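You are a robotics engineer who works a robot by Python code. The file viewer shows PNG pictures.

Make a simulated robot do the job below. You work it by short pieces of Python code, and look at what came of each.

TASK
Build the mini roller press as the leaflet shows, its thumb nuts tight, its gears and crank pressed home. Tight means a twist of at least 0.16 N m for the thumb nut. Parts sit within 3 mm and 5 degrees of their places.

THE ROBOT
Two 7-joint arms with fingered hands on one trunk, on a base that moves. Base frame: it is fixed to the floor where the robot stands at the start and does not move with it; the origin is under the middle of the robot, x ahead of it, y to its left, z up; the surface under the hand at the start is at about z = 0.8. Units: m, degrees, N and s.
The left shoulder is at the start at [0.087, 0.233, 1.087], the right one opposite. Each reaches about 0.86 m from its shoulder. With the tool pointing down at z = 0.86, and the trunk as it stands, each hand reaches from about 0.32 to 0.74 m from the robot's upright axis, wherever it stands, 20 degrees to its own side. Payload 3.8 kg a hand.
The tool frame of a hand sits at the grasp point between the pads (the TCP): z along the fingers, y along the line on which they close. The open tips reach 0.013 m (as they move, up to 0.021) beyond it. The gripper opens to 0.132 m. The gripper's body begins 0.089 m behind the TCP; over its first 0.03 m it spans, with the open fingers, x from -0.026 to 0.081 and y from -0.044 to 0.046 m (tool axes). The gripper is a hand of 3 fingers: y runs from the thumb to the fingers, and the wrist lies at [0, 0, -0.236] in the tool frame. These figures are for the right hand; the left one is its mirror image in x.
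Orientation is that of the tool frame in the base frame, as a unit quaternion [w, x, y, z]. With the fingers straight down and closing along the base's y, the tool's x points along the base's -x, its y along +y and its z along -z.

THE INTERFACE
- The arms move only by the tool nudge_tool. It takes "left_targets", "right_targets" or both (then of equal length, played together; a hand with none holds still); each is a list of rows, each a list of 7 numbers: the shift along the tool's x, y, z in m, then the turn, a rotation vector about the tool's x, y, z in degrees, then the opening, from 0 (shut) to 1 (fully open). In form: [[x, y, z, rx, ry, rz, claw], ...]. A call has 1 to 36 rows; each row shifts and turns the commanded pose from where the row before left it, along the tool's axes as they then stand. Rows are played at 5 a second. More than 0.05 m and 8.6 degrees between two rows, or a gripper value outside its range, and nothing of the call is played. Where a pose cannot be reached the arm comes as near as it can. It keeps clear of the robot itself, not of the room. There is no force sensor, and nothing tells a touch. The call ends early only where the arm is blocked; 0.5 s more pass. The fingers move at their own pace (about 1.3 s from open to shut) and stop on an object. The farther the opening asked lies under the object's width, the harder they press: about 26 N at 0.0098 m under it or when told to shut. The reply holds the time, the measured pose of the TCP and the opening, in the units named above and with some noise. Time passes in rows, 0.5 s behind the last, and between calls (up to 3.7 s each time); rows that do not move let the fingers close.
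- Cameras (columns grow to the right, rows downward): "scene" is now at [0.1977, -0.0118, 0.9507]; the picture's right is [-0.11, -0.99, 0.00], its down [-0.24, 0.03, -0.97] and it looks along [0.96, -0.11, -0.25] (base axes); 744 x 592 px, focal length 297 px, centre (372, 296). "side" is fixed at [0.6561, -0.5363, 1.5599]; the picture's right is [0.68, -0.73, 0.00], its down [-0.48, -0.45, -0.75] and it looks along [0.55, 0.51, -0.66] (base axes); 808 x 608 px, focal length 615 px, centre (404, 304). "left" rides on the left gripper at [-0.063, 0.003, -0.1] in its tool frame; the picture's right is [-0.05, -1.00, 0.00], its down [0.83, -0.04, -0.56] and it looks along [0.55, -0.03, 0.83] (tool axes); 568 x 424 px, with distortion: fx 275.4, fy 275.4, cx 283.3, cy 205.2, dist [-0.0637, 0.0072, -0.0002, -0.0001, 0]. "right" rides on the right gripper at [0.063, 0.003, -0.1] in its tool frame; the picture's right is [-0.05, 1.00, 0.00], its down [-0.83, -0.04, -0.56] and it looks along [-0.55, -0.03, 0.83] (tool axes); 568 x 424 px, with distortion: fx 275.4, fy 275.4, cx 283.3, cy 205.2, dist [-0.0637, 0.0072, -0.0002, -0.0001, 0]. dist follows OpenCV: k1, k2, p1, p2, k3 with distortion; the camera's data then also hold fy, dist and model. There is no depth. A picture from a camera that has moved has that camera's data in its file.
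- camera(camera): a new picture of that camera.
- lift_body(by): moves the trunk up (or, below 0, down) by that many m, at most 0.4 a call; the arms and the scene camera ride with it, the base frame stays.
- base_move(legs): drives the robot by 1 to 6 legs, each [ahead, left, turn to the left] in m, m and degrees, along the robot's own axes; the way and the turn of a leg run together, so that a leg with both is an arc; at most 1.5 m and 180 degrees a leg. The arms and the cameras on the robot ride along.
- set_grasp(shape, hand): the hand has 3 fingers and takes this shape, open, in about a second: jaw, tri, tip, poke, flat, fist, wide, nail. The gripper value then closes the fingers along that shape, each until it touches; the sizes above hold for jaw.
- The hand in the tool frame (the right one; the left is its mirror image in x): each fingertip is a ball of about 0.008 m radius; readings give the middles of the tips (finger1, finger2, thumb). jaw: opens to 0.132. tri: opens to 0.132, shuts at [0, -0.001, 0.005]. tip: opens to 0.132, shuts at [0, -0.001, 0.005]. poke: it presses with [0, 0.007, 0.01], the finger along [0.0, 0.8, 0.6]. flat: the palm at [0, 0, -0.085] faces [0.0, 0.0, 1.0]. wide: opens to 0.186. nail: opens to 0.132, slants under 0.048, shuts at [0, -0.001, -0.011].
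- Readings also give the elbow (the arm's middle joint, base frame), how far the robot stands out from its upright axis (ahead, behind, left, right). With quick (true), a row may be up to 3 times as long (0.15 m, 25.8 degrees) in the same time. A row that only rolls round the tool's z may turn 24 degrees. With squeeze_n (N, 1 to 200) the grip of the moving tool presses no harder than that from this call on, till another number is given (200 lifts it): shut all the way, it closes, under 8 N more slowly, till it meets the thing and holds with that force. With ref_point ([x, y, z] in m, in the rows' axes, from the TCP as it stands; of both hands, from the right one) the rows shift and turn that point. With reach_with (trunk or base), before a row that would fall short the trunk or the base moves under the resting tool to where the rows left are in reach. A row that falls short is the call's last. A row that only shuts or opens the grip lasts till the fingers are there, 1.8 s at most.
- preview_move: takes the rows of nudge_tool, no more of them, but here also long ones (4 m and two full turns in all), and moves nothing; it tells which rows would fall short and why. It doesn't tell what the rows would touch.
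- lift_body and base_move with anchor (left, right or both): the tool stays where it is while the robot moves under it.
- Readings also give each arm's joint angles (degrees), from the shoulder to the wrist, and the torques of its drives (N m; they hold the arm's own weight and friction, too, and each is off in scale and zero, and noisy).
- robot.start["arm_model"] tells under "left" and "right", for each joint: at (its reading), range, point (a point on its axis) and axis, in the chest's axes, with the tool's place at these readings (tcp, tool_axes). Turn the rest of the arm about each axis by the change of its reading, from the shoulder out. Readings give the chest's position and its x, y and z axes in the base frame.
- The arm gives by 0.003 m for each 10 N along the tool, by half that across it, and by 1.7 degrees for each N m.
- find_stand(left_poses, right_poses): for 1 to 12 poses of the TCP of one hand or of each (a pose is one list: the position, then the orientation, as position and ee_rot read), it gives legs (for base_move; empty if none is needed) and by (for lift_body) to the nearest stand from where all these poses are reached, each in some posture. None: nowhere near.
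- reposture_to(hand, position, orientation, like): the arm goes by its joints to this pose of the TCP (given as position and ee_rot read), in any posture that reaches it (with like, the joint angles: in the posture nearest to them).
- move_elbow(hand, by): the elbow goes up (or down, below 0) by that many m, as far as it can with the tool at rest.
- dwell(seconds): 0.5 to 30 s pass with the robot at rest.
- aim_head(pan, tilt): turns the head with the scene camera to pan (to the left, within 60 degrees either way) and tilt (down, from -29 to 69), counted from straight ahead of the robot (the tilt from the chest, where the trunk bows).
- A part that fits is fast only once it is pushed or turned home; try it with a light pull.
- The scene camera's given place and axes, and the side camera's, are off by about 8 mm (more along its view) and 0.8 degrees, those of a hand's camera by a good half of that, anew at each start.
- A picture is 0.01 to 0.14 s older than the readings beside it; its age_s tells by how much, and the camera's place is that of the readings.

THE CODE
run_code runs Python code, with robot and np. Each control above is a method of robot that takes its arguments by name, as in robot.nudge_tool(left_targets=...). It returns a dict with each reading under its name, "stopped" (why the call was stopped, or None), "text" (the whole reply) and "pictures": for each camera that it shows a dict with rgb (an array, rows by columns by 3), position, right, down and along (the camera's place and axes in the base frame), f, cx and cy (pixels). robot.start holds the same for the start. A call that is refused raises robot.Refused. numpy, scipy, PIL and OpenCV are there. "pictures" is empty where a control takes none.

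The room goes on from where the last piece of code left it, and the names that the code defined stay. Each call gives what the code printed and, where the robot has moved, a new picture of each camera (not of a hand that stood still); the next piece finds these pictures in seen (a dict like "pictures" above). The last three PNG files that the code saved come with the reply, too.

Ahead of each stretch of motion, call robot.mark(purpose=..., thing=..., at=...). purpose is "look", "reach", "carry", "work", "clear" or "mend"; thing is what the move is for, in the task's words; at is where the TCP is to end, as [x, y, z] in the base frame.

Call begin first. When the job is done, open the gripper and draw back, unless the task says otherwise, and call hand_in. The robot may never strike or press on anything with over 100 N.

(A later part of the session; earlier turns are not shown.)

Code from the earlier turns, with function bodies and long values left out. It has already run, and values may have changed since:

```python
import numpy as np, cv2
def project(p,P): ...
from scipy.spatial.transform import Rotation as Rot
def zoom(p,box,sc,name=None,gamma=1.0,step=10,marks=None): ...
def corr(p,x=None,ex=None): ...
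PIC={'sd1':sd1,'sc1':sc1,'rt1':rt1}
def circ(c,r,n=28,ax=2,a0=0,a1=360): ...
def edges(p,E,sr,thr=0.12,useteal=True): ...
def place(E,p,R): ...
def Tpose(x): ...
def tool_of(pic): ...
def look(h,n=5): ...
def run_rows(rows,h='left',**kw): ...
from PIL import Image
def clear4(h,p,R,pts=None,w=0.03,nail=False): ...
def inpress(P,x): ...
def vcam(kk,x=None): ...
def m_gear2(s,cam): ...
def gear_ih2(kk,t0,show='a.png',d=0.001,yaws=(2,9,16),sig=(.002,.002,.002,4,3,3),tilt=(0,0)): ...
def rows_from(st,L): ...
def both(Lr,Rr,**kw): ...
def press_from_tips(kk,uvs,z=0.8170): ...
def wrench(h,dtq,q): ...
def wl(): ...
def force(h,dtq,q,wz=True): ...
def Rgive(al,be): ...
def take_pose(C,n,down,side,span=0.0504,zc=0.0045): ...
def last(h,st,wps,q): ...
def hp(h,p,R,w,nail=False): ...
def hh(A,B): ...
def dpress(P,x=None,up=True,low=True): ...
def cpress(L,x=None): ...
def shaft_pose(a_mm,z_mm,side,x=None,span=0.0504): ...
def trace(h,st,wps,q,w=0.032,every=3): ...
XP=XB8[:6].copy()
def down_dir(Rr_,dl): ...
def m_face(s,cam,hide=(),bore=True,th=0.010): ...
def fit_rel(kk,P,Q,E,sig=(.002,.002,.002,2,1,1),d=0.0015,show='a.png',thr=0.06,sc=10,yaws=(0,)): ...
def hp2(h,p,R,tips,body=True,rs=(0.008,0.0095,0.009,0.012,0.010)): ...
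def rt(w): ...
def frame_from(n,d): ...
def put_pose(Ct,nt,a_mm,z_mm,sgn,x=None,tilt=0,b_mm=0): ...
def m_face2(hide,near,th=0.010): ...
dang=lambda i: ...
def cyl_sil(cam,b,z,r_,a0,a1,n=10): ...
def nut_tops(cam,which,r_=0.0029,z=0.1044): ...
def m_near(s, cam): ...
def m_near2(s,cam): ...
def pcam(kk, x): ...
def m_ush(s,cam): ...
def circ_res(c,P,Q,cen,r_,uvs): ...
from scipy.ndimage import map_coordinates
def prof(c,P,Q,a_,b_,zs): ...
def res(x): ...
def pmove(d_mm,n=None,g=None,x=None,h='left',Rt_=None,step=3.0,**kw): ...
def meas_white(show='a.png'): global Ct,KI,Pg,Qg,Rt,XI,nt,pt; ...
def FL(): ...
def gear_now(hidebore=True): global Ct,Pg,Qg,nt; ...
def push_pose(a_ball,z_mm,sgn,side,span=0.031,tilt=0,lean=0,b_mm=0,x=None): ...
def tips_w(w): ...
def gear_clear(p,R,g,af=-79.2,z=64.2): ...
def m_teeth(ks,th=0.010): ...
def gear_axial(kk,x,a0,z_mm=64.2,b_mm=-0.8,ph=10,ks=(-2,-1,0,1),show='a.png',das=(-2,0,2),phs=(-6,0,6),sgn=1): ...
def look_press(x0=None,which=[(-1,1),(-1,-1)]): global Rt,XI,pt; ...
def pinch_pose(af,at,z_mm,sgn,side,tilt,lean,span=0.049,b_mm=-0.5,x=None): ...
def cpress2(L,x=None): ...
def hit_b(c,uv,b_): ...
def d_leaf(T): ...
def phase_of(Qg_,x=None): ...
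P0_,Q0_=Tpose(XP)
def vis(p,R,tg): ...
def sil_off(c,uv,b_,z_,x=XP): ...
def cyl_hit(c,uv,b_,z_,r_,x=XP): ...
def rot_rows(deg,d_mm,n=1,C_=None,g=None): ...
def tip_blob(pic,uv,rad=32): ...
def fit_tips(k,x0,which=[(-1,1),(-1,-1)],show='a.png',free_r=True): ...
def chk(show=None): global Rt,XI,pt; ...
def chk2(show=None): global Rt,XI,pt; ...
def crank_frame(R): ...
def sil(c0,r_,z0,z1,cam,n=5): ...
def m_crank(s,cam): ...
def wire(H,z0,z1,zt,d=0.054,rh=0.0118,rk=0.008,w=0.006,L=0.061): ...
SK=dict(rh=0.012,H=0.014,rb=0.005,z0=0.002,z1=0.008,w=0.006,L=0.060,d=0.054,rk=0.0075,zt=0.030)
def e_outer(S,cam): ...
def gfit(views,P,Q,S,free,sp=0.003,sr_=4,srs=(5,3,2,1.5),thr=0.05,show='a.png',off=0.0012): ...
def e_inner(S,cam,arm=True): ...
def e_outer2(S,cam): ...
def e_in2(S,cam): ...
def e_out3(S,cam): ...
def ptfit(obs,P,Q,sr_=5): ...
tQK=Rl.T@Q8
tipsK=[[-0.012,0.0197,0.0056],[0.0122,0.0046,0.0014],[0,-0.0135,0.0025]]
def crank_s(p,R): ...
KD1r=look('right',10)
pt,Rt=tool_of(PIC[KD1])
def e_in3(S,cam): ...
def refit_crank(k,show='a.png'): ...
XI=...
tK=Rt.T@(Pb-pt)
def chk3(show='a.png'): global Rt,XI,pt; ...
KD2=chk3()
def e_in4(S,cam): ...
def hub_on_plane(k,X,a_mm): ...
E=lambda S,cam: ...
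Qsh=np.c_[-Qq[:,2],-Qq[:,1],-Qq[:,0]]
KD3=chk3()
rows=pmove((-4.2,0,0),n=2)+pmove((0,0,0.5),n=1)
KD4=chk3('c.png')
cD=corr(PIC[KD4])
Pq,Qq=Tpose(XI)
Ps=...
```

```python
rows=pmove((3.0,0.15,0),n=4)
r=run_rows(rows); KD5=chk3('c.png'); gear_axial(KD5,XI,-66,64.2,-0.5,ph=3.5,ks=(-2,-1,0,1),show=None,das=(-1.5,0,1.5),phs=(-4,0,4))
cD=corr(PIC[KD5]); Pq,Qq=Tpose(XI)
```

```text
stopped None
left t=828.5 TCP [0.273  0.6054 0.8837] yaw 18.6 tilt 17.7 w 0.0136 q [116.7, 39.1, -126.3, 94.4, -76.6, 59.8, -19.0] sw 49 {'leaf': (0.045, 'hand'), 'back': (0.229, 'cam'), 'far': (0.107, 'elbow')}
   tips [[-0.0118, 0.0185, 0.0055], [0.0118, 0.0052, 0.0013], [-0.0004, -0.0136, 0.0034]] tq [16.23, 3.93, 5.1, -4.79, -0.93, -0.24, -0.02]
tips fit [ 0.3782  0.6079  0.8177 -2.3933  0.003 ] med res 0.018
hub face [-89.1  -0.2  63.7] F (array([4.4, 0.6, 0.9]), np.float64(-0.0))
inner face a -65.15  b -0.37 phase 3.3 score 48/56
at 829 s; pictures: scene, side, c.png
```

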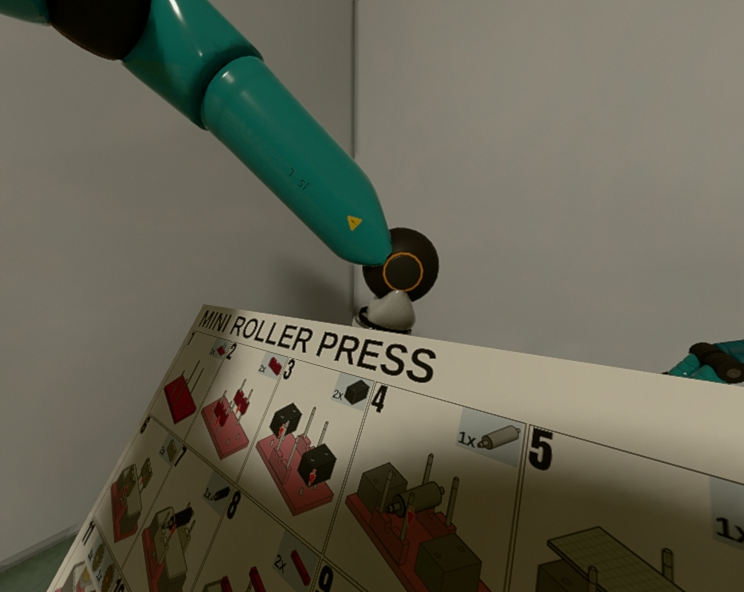

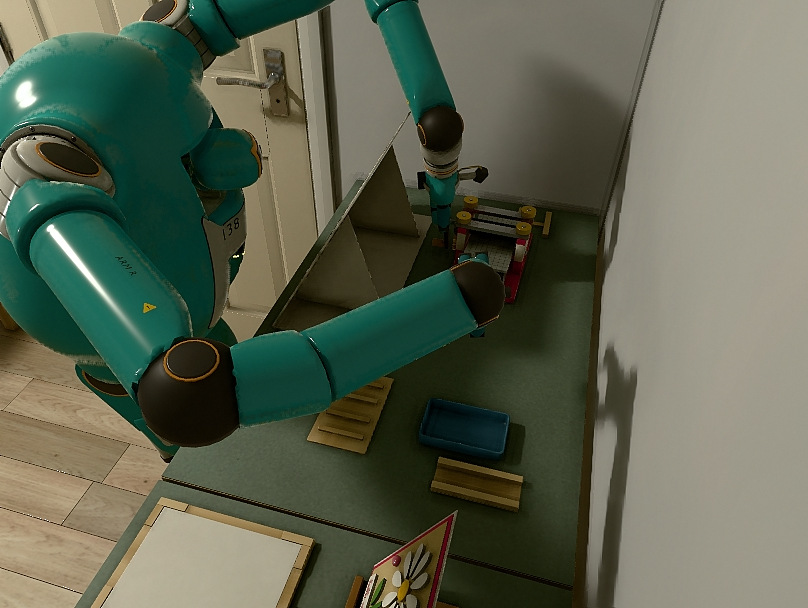

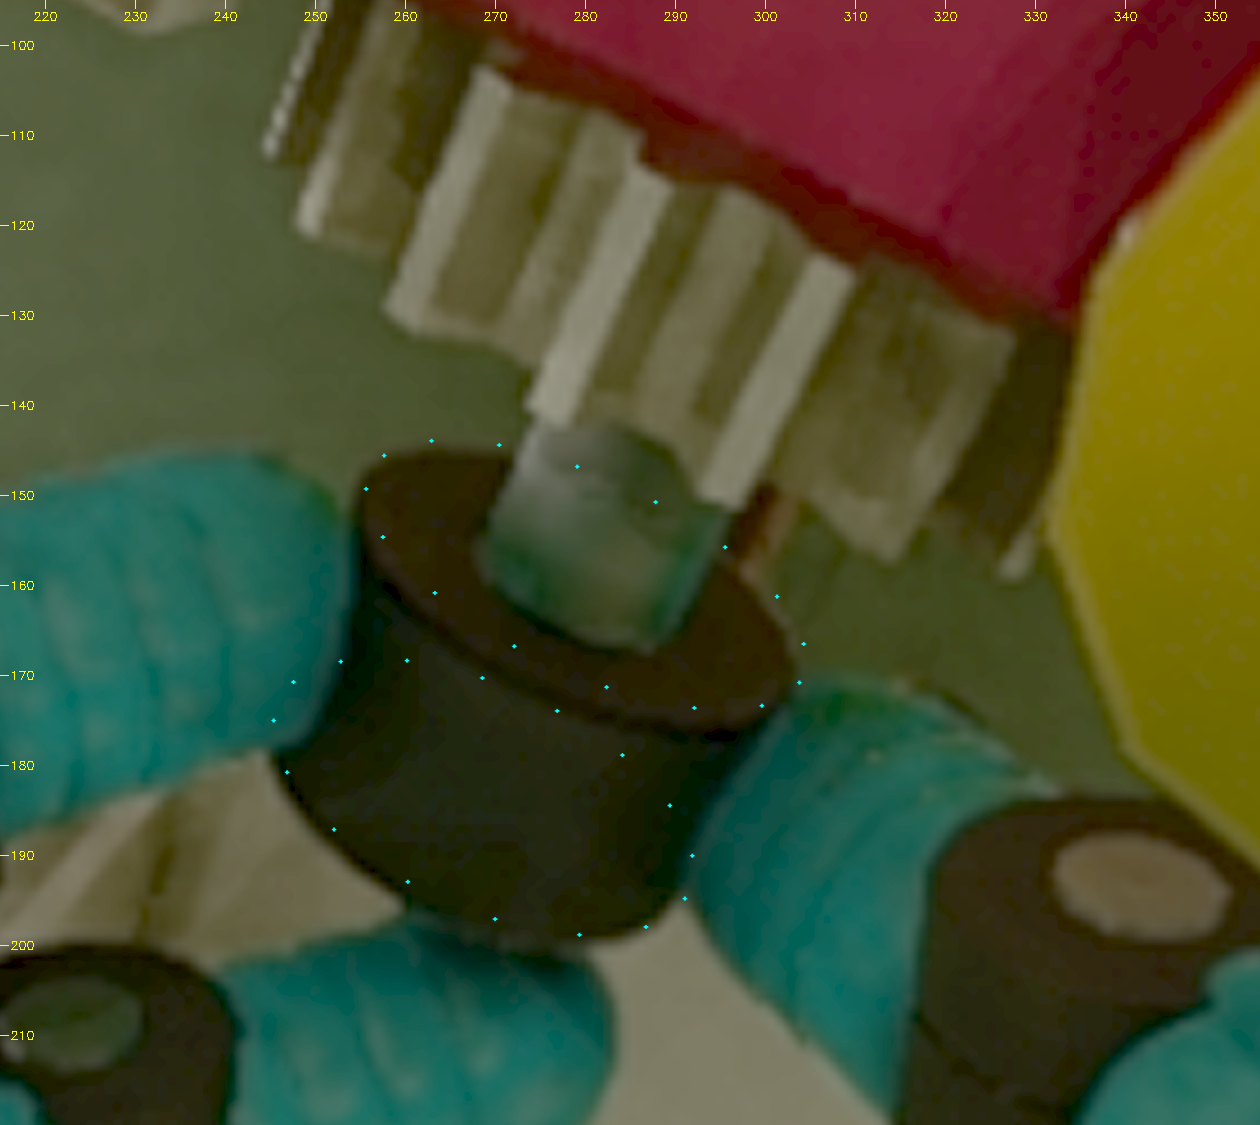

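```python
KD5r=look('right',10)
def rel(k,show=None):
    import io,contextlib
    with contextlib.redirect_stdout(io.StringIO()):
        p_,R_=tool_of(PIC[k]); c=corr(PIC[k]); X=fit_tips(k,XP,show=None); Pq,Qq=Tpose(X); best=None
        for da in(0,0.0006,0.0012):
          for tl in(-2,0,2,4):
            Q=R_@tQK@Rot.from_euler('y',tl,degrees=True).as_matrix()
            P1,Q1,_=gfit([(c,e_in4)],p_+R_@tK-da*Q0_[:,0],Q,SK,{},sp=0.0007,sr_=2.5,srs=(1.5,1.2),show=None,thr=0.04)
            Ee=place(e_in4(SK,Q1.T@(c['position']-P1)),P1,Q1); m=edges(c,Ee,1.5,0.04,useteal=False); e=np.abs(((project(c,Ee[:,:3])-m[0])*m[1]).sum(1)); s=np.exp(-(e/0.4)**2)[m[2]].sum()
            if best is None or s>best[0]: best=(s,P1,Q1)
        _,P1,Q1=best
        Qs_=np.c_[-Qq[:,2],-Qq[:,1],-Qq[:,0]]; Ps,_,_=gfit([(c,E)],Pq+Qq@np.array([-0.0903,-0.0003,0.0642]),Qs_,SK,{},sp=0.0005,sr_=0.05,srs=(1.5,1.2),show=None,thr=0.04)
    o=Qq.T@(c['position']-Pq)*1000; ds=Qq.T@(Ps-c['position']); S_=o+ds*(64.2-o[2])/ds[2]; d=Qq.T@(P1-c['position']); H_=o+d*(S_[0]-o[0])/d[0]
    print(k,'shaft end',S_.round(2),'hub by size',inpress(P1,X),'hub on that plane - shaft',(H_-S_).round(2),'axis',(Qq.T@Q1[:,2]).round(3),'hand',inpress(p_+R_@tK,X),'s %.0f'%best[0])
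    return zoom(c,(245,138,310,204),8,None,gamma=0.45,marks=project(c,np.vstack([place(e_in4(SK,Q1.T@(c['position']-P1)),P1,Q1),place(circ((0,0,0),0.005,16),P1,Q1)])[:,:3]),step=0)
ims=[rel(k) for k in(KD2,KD3,KD4,KD5)]; Image.fromarray(np.vstack([np.hstack(ims[:2]),np.hstack(ims[2:])])).save('a.png')
Image.fromarray(np.vstack([zoom(PIC[k],(340,0,420,50),12,None,gamma=0.5) for k in(KD1r,KD5r)])).save('b.png')
```

```text
lt316 shaft end [-90.42  -0.18  64.2 ] hub by size [-90.2  -0.1  63.8] hub on that plane - shaft [ 0.    0.21 -1.01] axis [-1.     0.007  0.014] hand [-89.8  -0.1  63.3] s 30
lt317 shaft end [-90.31  -0.21  64.2 ] hub by size [-89.7  -0.1  64.1] hub on that plane - shaft [ 0.    0.28 -1.36] axis [-1.     0.006 -0.013] hand [-88.9  -0.4  63.6] s 26
lt318 shaft end [-90.12  -0.39  64.2 ] hub by size [-90.   -0.6  64.3] hub on that plane - shaft [ 0.   -0.22 -0.14] axis [-0.999 -0.004  0.049] hand [-89.7  -1.   64. ] s 26
lt319 shaft end [-90.13  -0.01  64.2 ] hub by size [-89.7   0.   64.4] hub on that plane - shaft [ 0.    0.18 -0.9 ] axis [-1.     0.006 -0.011] hand [-89.1  -0.2  63.7] s 29
at 829 s; pictures: a.png, b.png
```

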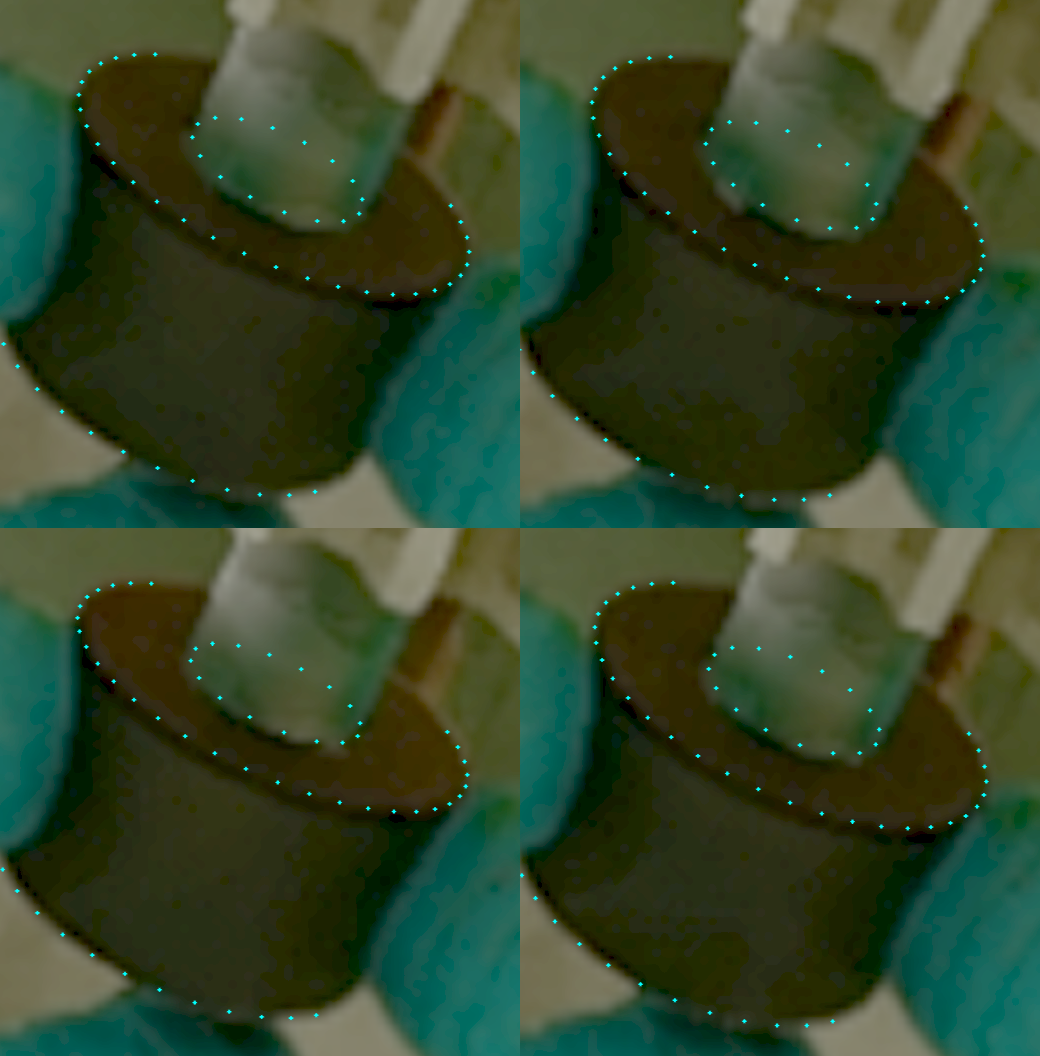

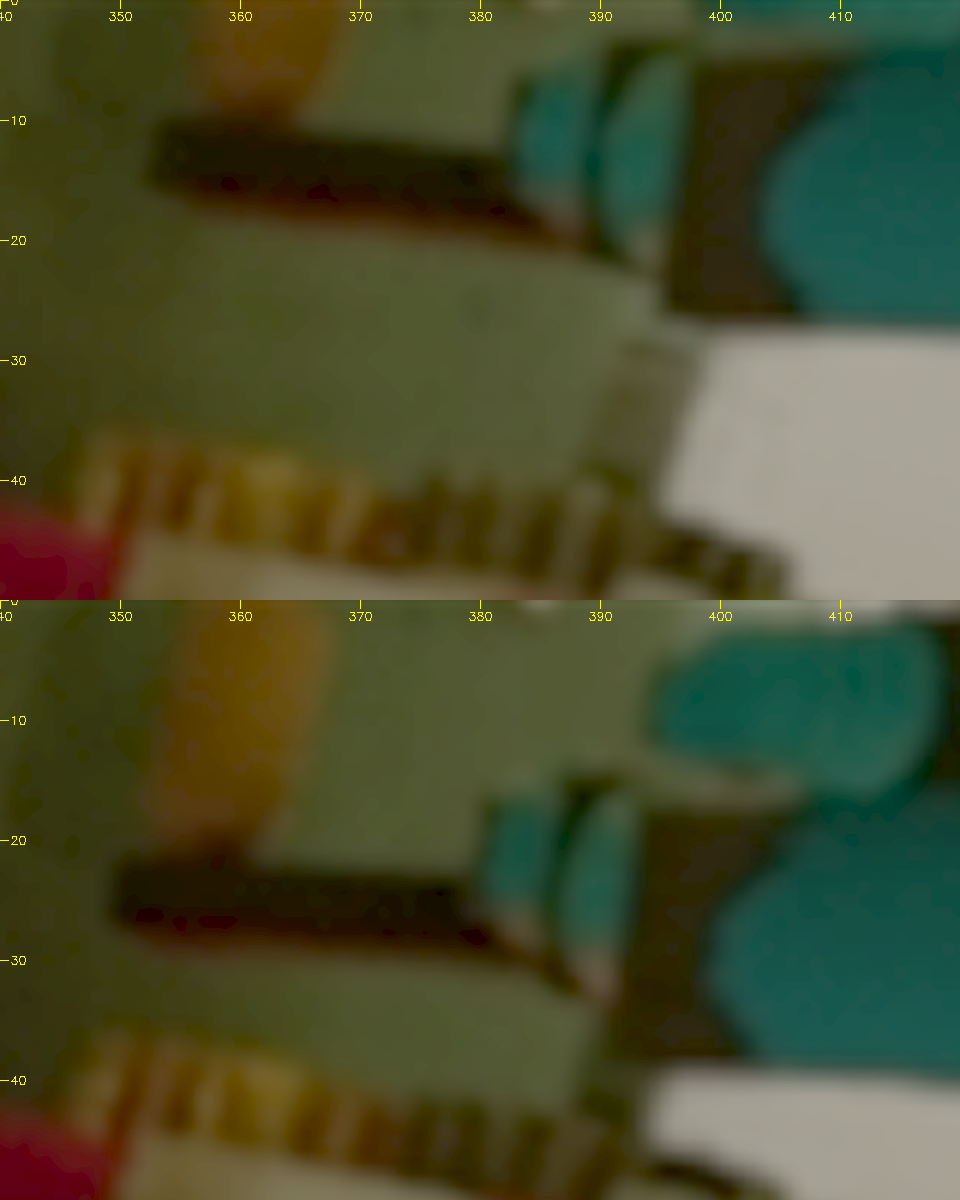

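```python
rows=pmove((-4.5,0,0),n=2)+pmove((0,0.1,1.0),n=1)
r=run_rows(rows); KD6=chk3('c.png'); Image.fromarray(rel(KD6)).save('a.png')
```

```text
stopped None
left t=829.4 TCP [0.2723 0.6062 0.885 ] yaw 18.5 tilt 17.8 w 0.0136 q [117.0, 39.5, -126.4, 95.4, -77.1, 59.5, -18.4] sw 49 {'leaf': (0.043, 'hand'), 'back': (0.23, 'cam'), 'far': (0.105, 'elbow')}
   tips [[-0.0118, 0.0185, 0.0055], [0.0118, 0.0052, 0.0013], [-0.0004, -0.0136, 0.0034]] tq [15.06, 4.16, 4.24, -2.66, -0.16, 0.24, 0.04]
tips fit [ 0.3771  0.6079  0.8176 -2.2399  0.003 ] med res 0.017
hub face [-91.3  -0.   65. ] F (array([0. , 0.4, 0.9]), np.float64(0.05))
lt321 shaft end [-90.34  -0.16  64.2 ] hub by size [-91.5   0.2  65.2] hub on that plane - shaft [0.   0.   3.65] axis [-0.999  0.005  0.05 ] hand [-91.3  -0.   65. ] s 26
at 829 s; pictures: scene, side, c.png, a.png
```

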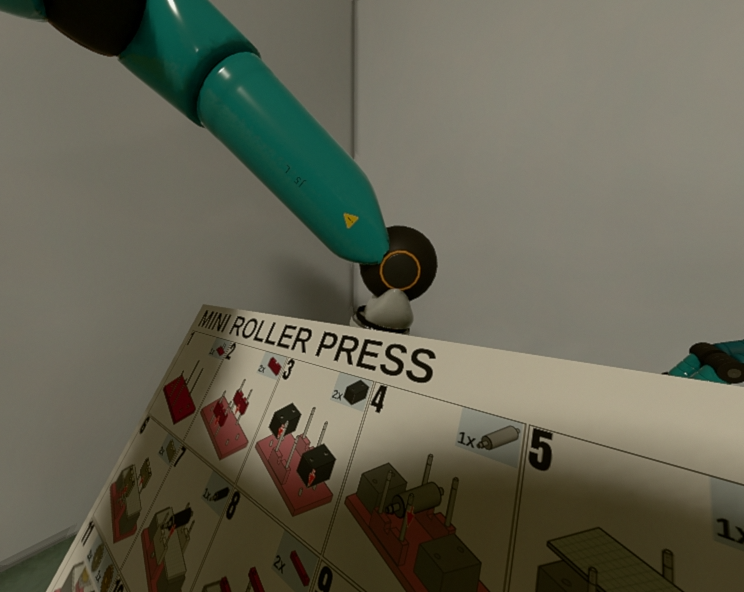

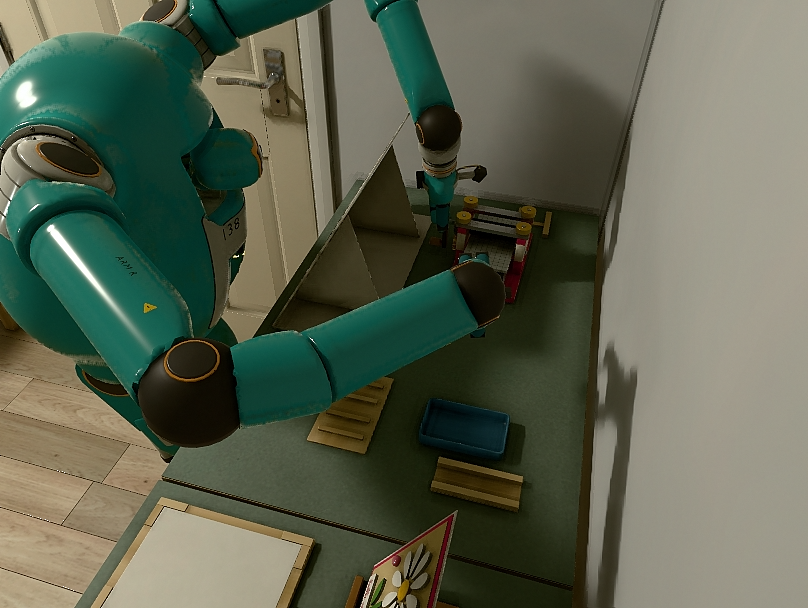

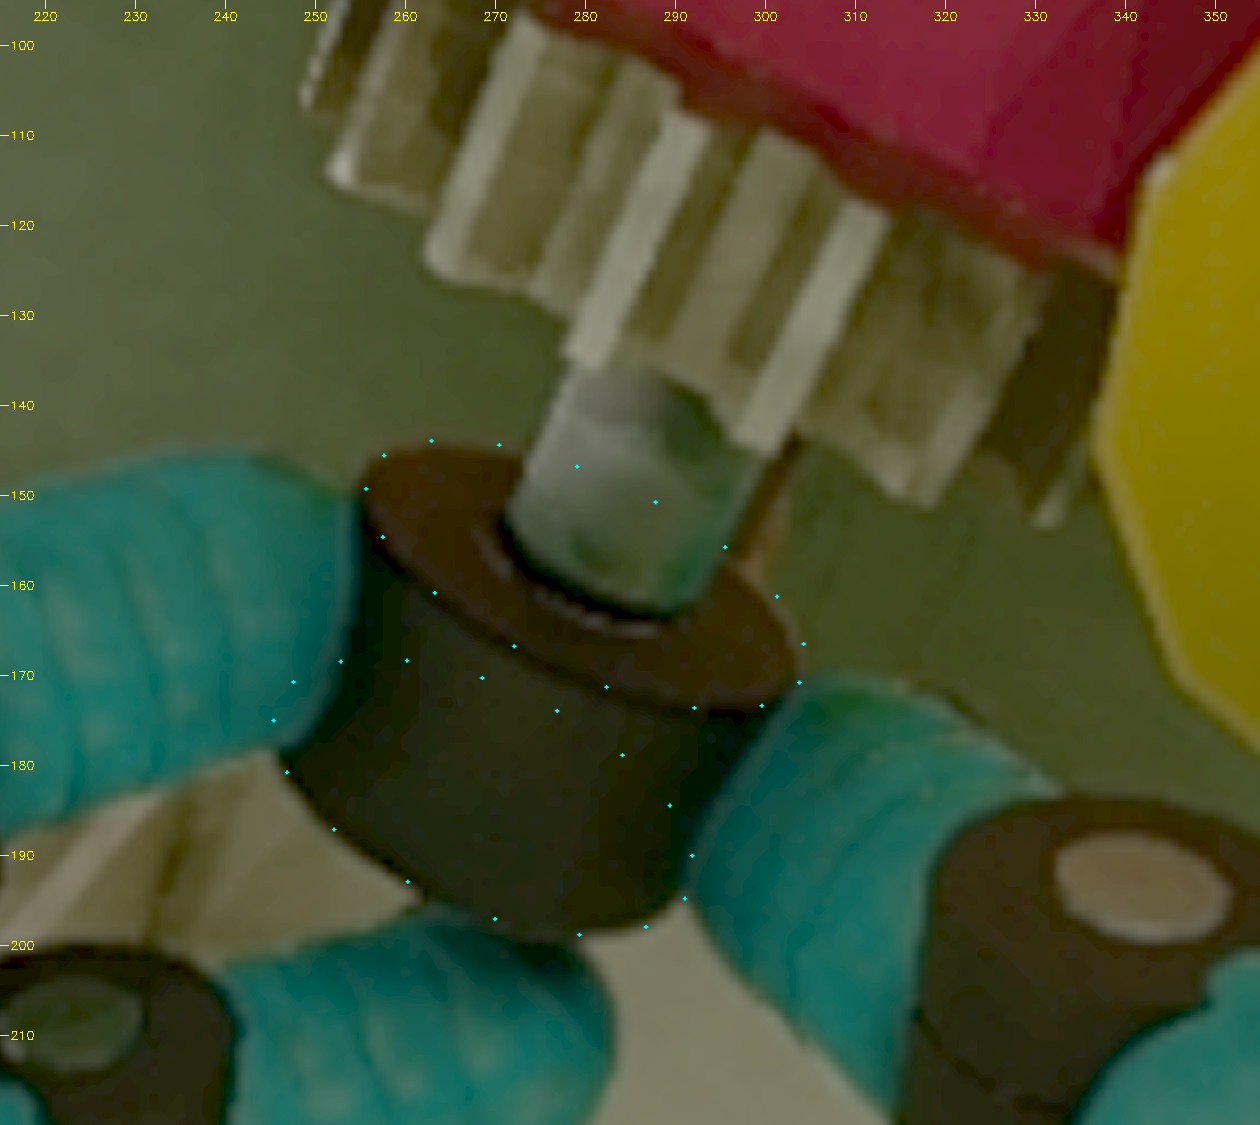

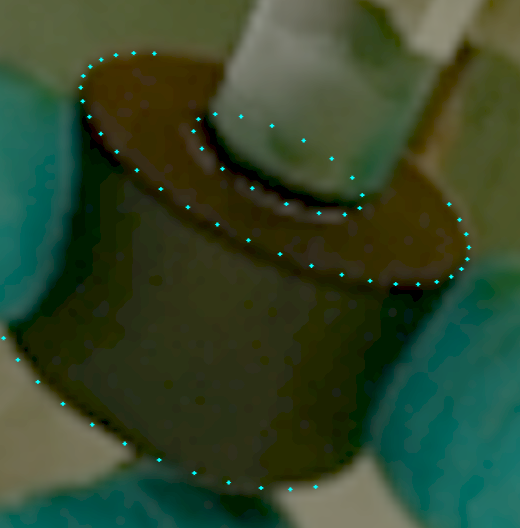

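```python
rows=pmove((1.0,-0.3,0.3),n=1)+pmove((4.5,0,0),n=5)
r=run_rows(rows); KD7=chk3('c.png')
```

```text
stopped None
left t=831.3 TCP [0.2757 0.6052 0.887 ] yaw 18.5 tilt 17.8 w 0.0136 q [116.7, 39.1, -126.0, 94.1, -76.6, 60.0, -19.3] sw 49 {'leaf': (0.047, 'hand'), 'back': (0.227, 'cam'), 'far': (0.107, 'elbow')}
   tips [[-0.0118, 0.0185, 0.0055], [0.0118, 0.0052, 0.0013], [-0.0004, -0.0136, 0.0034]] tq [13.67, 3.2, 3.92, -3.12, -0.26, -0.04, 0.04]
tips fit [ 0.378   0.6074  0.8168 -2.4049  0.003 ] med res 0.026
hub face [-86.2  -0.3  66.2] F (array([ 1.3,  0.5, -2.8]), np.float64(0.04))
at 831 s; pictures: scene, left, side, c.png
```

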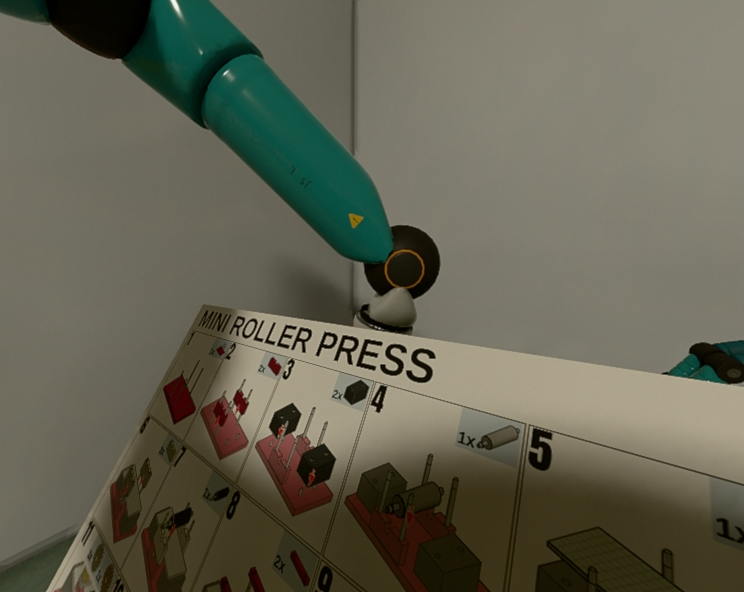

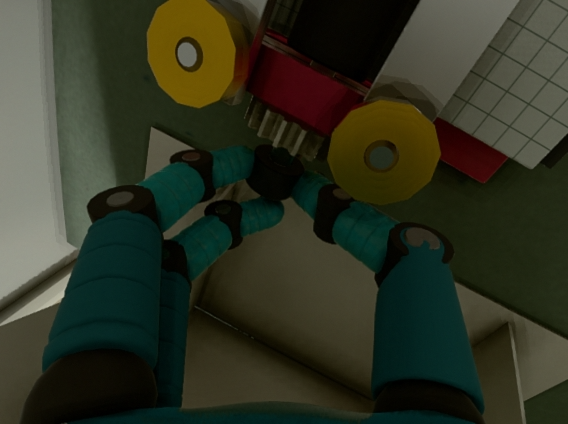

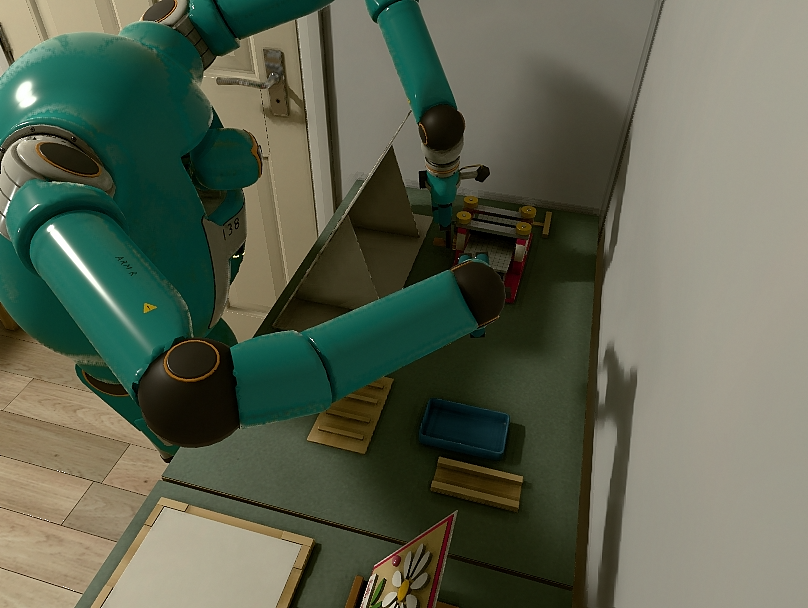

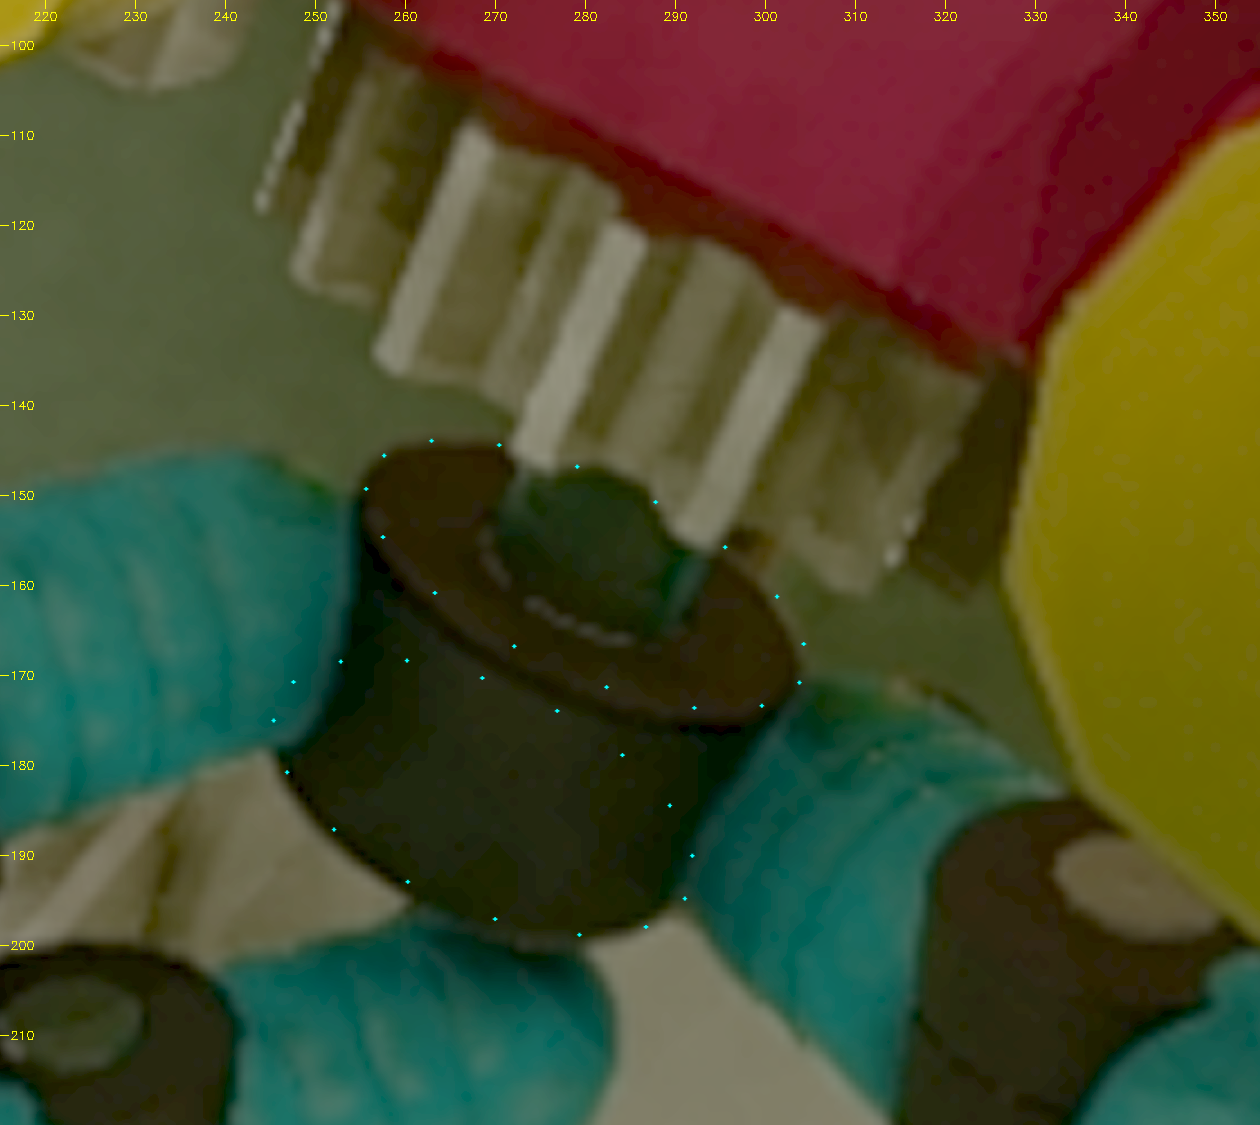

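```python
rows=pmove((1.0,-0.1,0.8),n=1)+pmove((8.0,0,0),n=6)
r=run_rows(rows); KD8=chk3('c.png'); gear_axial(KD8,XI,-66,64.2,-0.5,ph=3.5,ks=(-2,-1,0,1),show=None,das=(-1.5,0,1.5),phs=(-4,0,4))
KD8r=look('right',10); zoom(PIC[KD8r],(335,5,425,60),12,'b.png',gamma=0.5); print(cpress2(hp2('left',pt,Rt,tipsK),XI),cpress2([l for l in hp2('left',pt,Rt,tipsK) if l[2] not in('tip','dl')],XI))
```

```text
stopped None
left t=833.1 TCP [0.2842 0.6029 0.8849] yaw 18.6 tilt 17.8 w 0.0135 q [116.0, 38.3, -125.5, 91.7, -75.9, 60.7, -20.7] sw 49 {'leaf': (0.055, 'hand'), 'back': (0.218, 'cam'), 'far': (0.11, 'elbow')}
   tips [[-0.0118, 0.0185, 0.0055], [0.0118, 0.0052, 0.0013], [-0.0004, -0.0136, 0.0034]] tq [14.19, 3.27, 4.47, -3.5, -0.34, -0.35, 0.0]
tips fit [ 0.3779  0.6075  0.817  -2.3757  0.0029] med res 0.051
hub face [-77.7  -0.8  65.9] F (array([ 2.5, -0.2, -2.5]), np.float64(0.04))
inner face a -65.05  b -0.38 phase 3.3 score 43/56
(0.0003, 'white', 'dl') (0.0038, 'tie', 'mid')
at 833 s; pictures: scene, left, side, c.png, b.png
```

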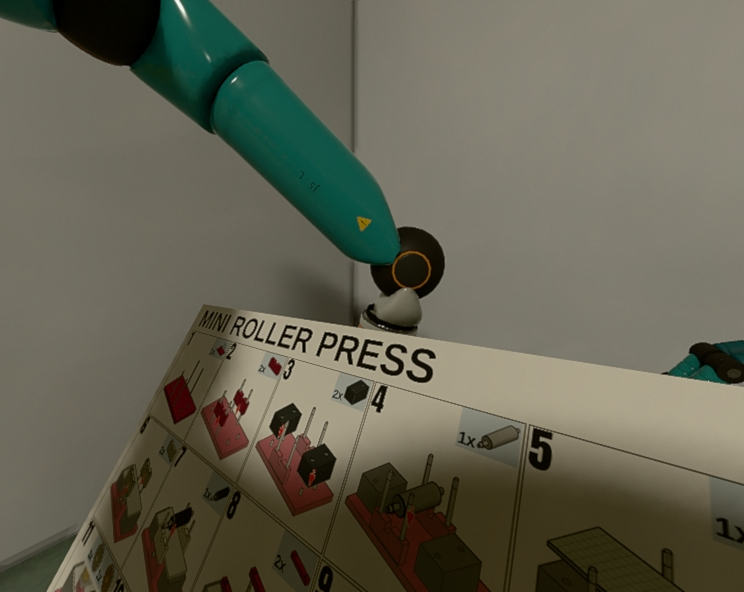

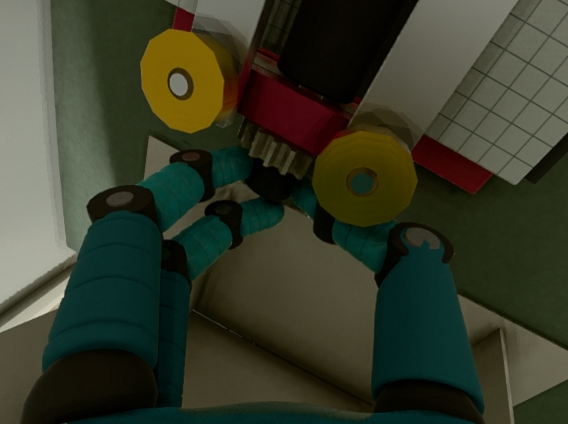

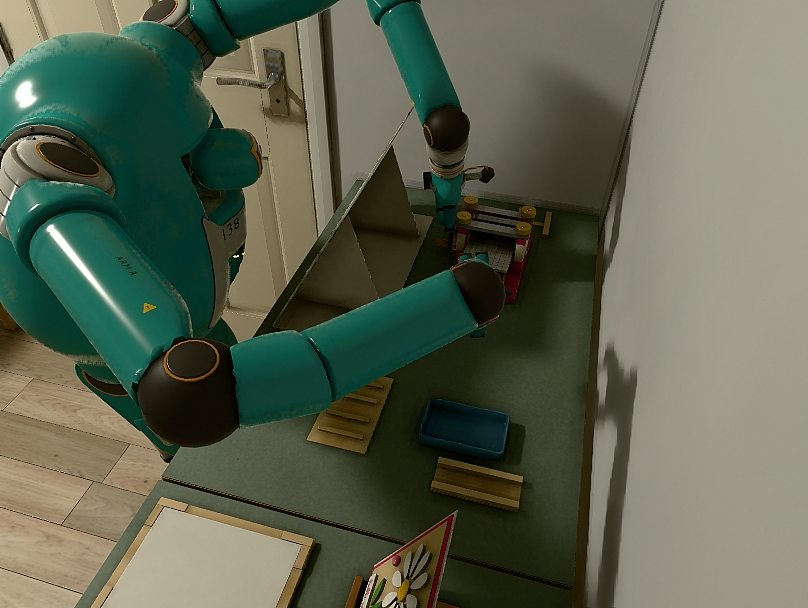

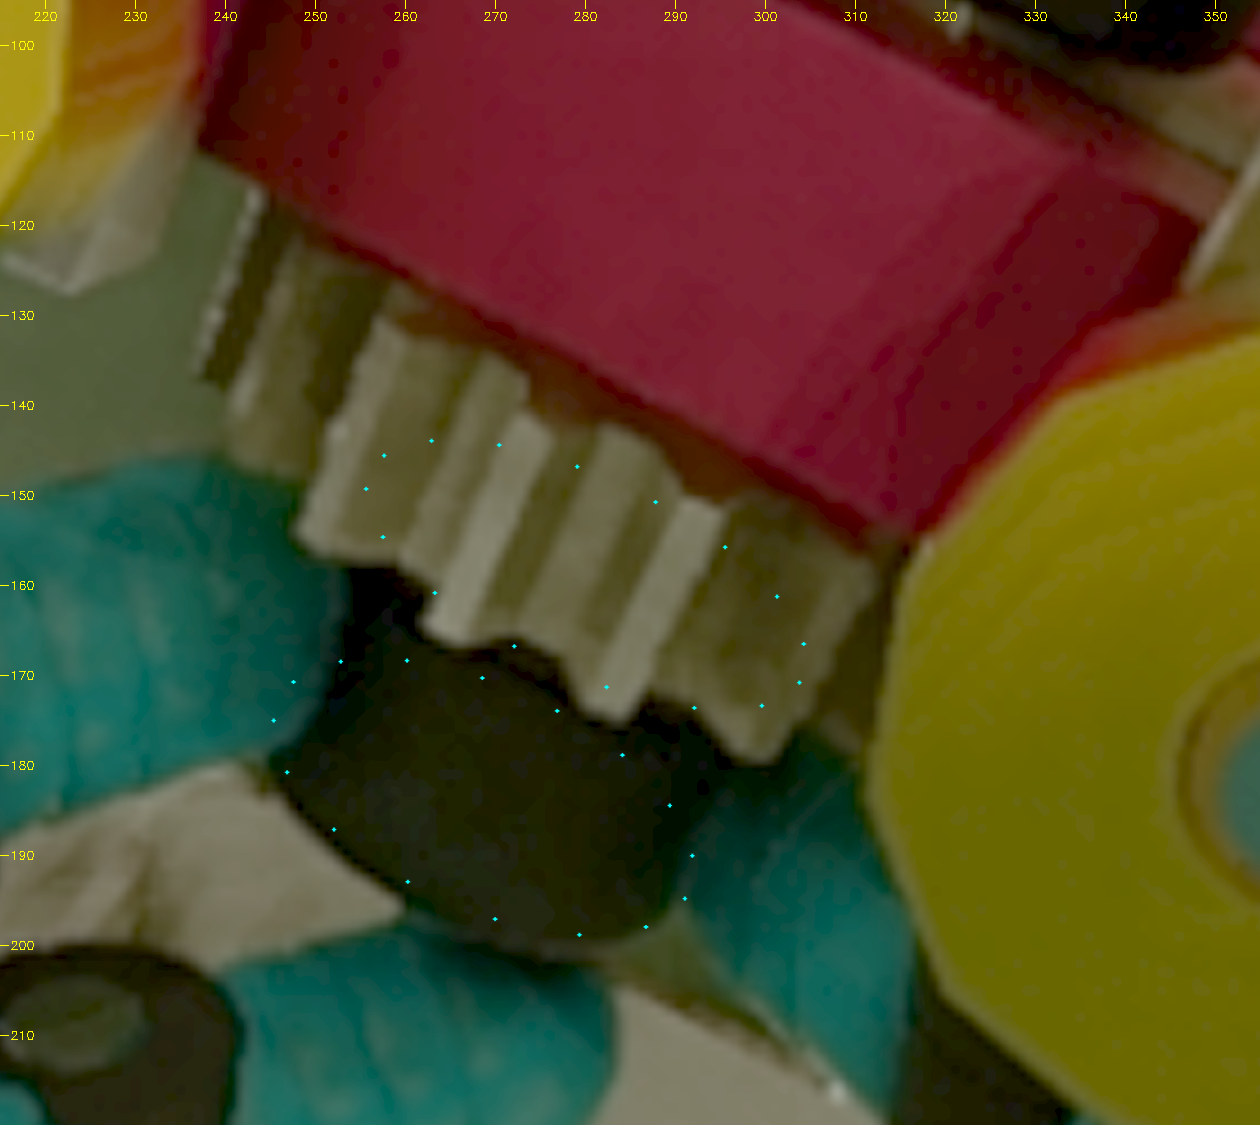

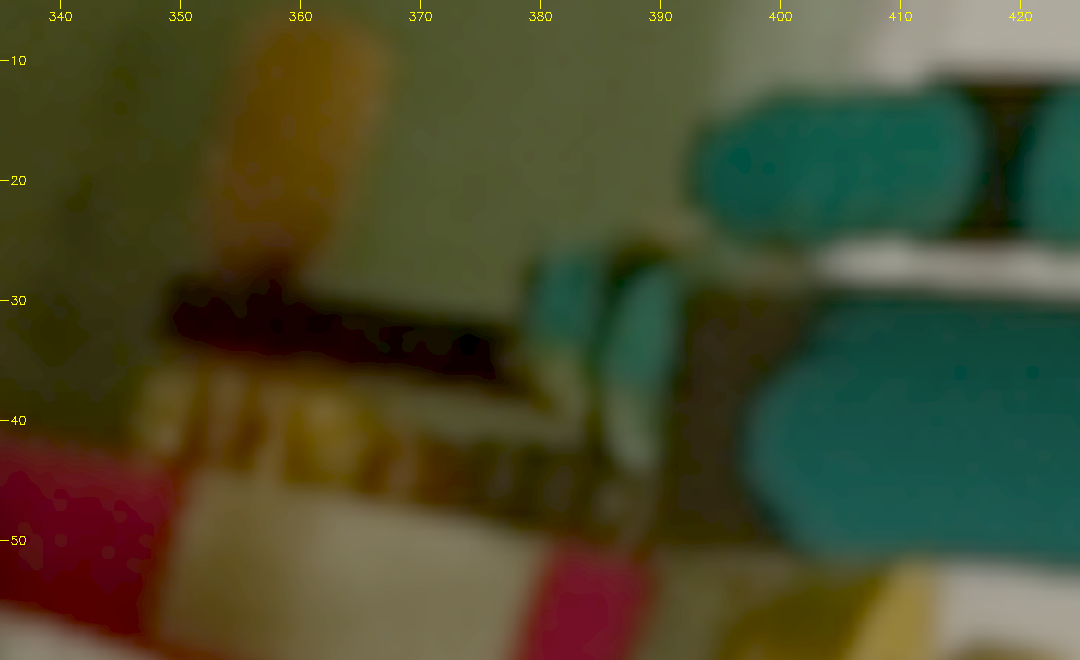

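```python
def hub_outer(k,X,show=None):
    c=corr(PIC[k]); Pq,Qq=Tpose(X); Qs_=np.c_[-Qq[:,2],-Qq[:,1],-Qq[:,0]]
    import io,contextlib
    Eo=lambda S,cam:circ((0,0,0),SK['rh'],16,2,np.degrees(np.arctan2(cam[1],cam[0]))-55,np.degrees(np.arctan2(cam[1],cam[0]))+55); best=None
    for a0 in np.arange(-96,-86,1.0):
        P=Pq+Qq@np.array([a0,-0.3,64.2])/1000; Ee=place(Eo(SK,Qs_.T@(c['position']-P)),P,Qs_); m=edges(c,Ee,1.5,0.04,useteal=False); e=((project(c,Ee[:,:3])-m[0])*m[1]).sum(1)
        uv=project(c,Ee[:,:3]); im=PIC[k]['rgb'].astype(float).sum(2); n=project(c,Ee[:,:3]-0.0008*Qq[:,0]); n2=project(c,Ee[:,:3]+0.0008*Qq[:,0])
        s=np.median(map_coordinates(im,[n[:,1],n[:,0]],order=1)-map_coordinates(im,[n2[:,1],n2[:,0]],order=1))
        if best is None or s>best[0]: best=(s,a0)
    out=[]
    for a0 in np.arange(best[1]-1.5,best[1]+1.5,0.1):
        P=Pq+Qq@np.array([a0,-0.3,64.2])/1000; Ee=place(Eo(SK,Qs_.T@(c['position']-P)),P,Qs_)[:,:3]; im=np.sqrt(PIC[k]['rgb'].astype(float).sum(2)+10); n=project(c,Ee-0.0004*Qq[:,0]); n2=project(c,Ee+0.0004*Qq[:,0])
        out.append((np.mean(map_coordinates(im,[n[:,1],n[:,0]],order=1)-map_coordinates(im,[n2[:,1],n2[:,0]],order=1)),a0))
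    a0=max(out)[1]; print('hub outer face a %.1f'%a0); return a0
hub_outer(KD8,XI)
r=run_rows(pmove((8.0,0.2,0.3),n=6)); KD9=chk3('c.png'); hub_outer(KD9,XI); gear_axial(KD9,XI,-65.5,64.2,-0.5,ph=3.5,ks=(-2,-1,0,1),show=None,das=(-1,0,1),phs=(-4,0,4))
KD9r=look('right',10); zoom(PIC[KD9r],(335,5,425,60),12,'b.png',gamma=0.5);
```

```text
hub outer face a -93.3
stopped None
left t=834.5 TCP [0.2891 0.6043 0.8872] yaw 18.4 tilt 17.9 w 0.0131 q [115.6, 37.8, -125.0, 89.9, -75.0, 61.6, -22.1] sw 49 {'leaf': (0.062, 'hand'), 'back': (0.212, 'cam'), 'far': (0.112, 'elbow')}
   tips [[-0.0118, 0.0194, 0.0051], [0.0118, 0.0052, 0.0013], [-0.0004, -0.0136, 0.0034]] tq [16.86, 3.99, 5.91, -7.0, -1.76, -1.4, -0.06]
tips fit [ 0.3784  0.6066  0.8156 -2.3893  0.0029] med res 0.061
hub face [-73.9  -0.8  66.5] F (array([10.8,  0.5, -1.6]), np.float64(0.03))
hub outer face a -92.7
inner face a -65.03  b -0.19 phase 3.5 score 40/56
at 834 s; pictures: scene, left, side, c.png, b.png
```

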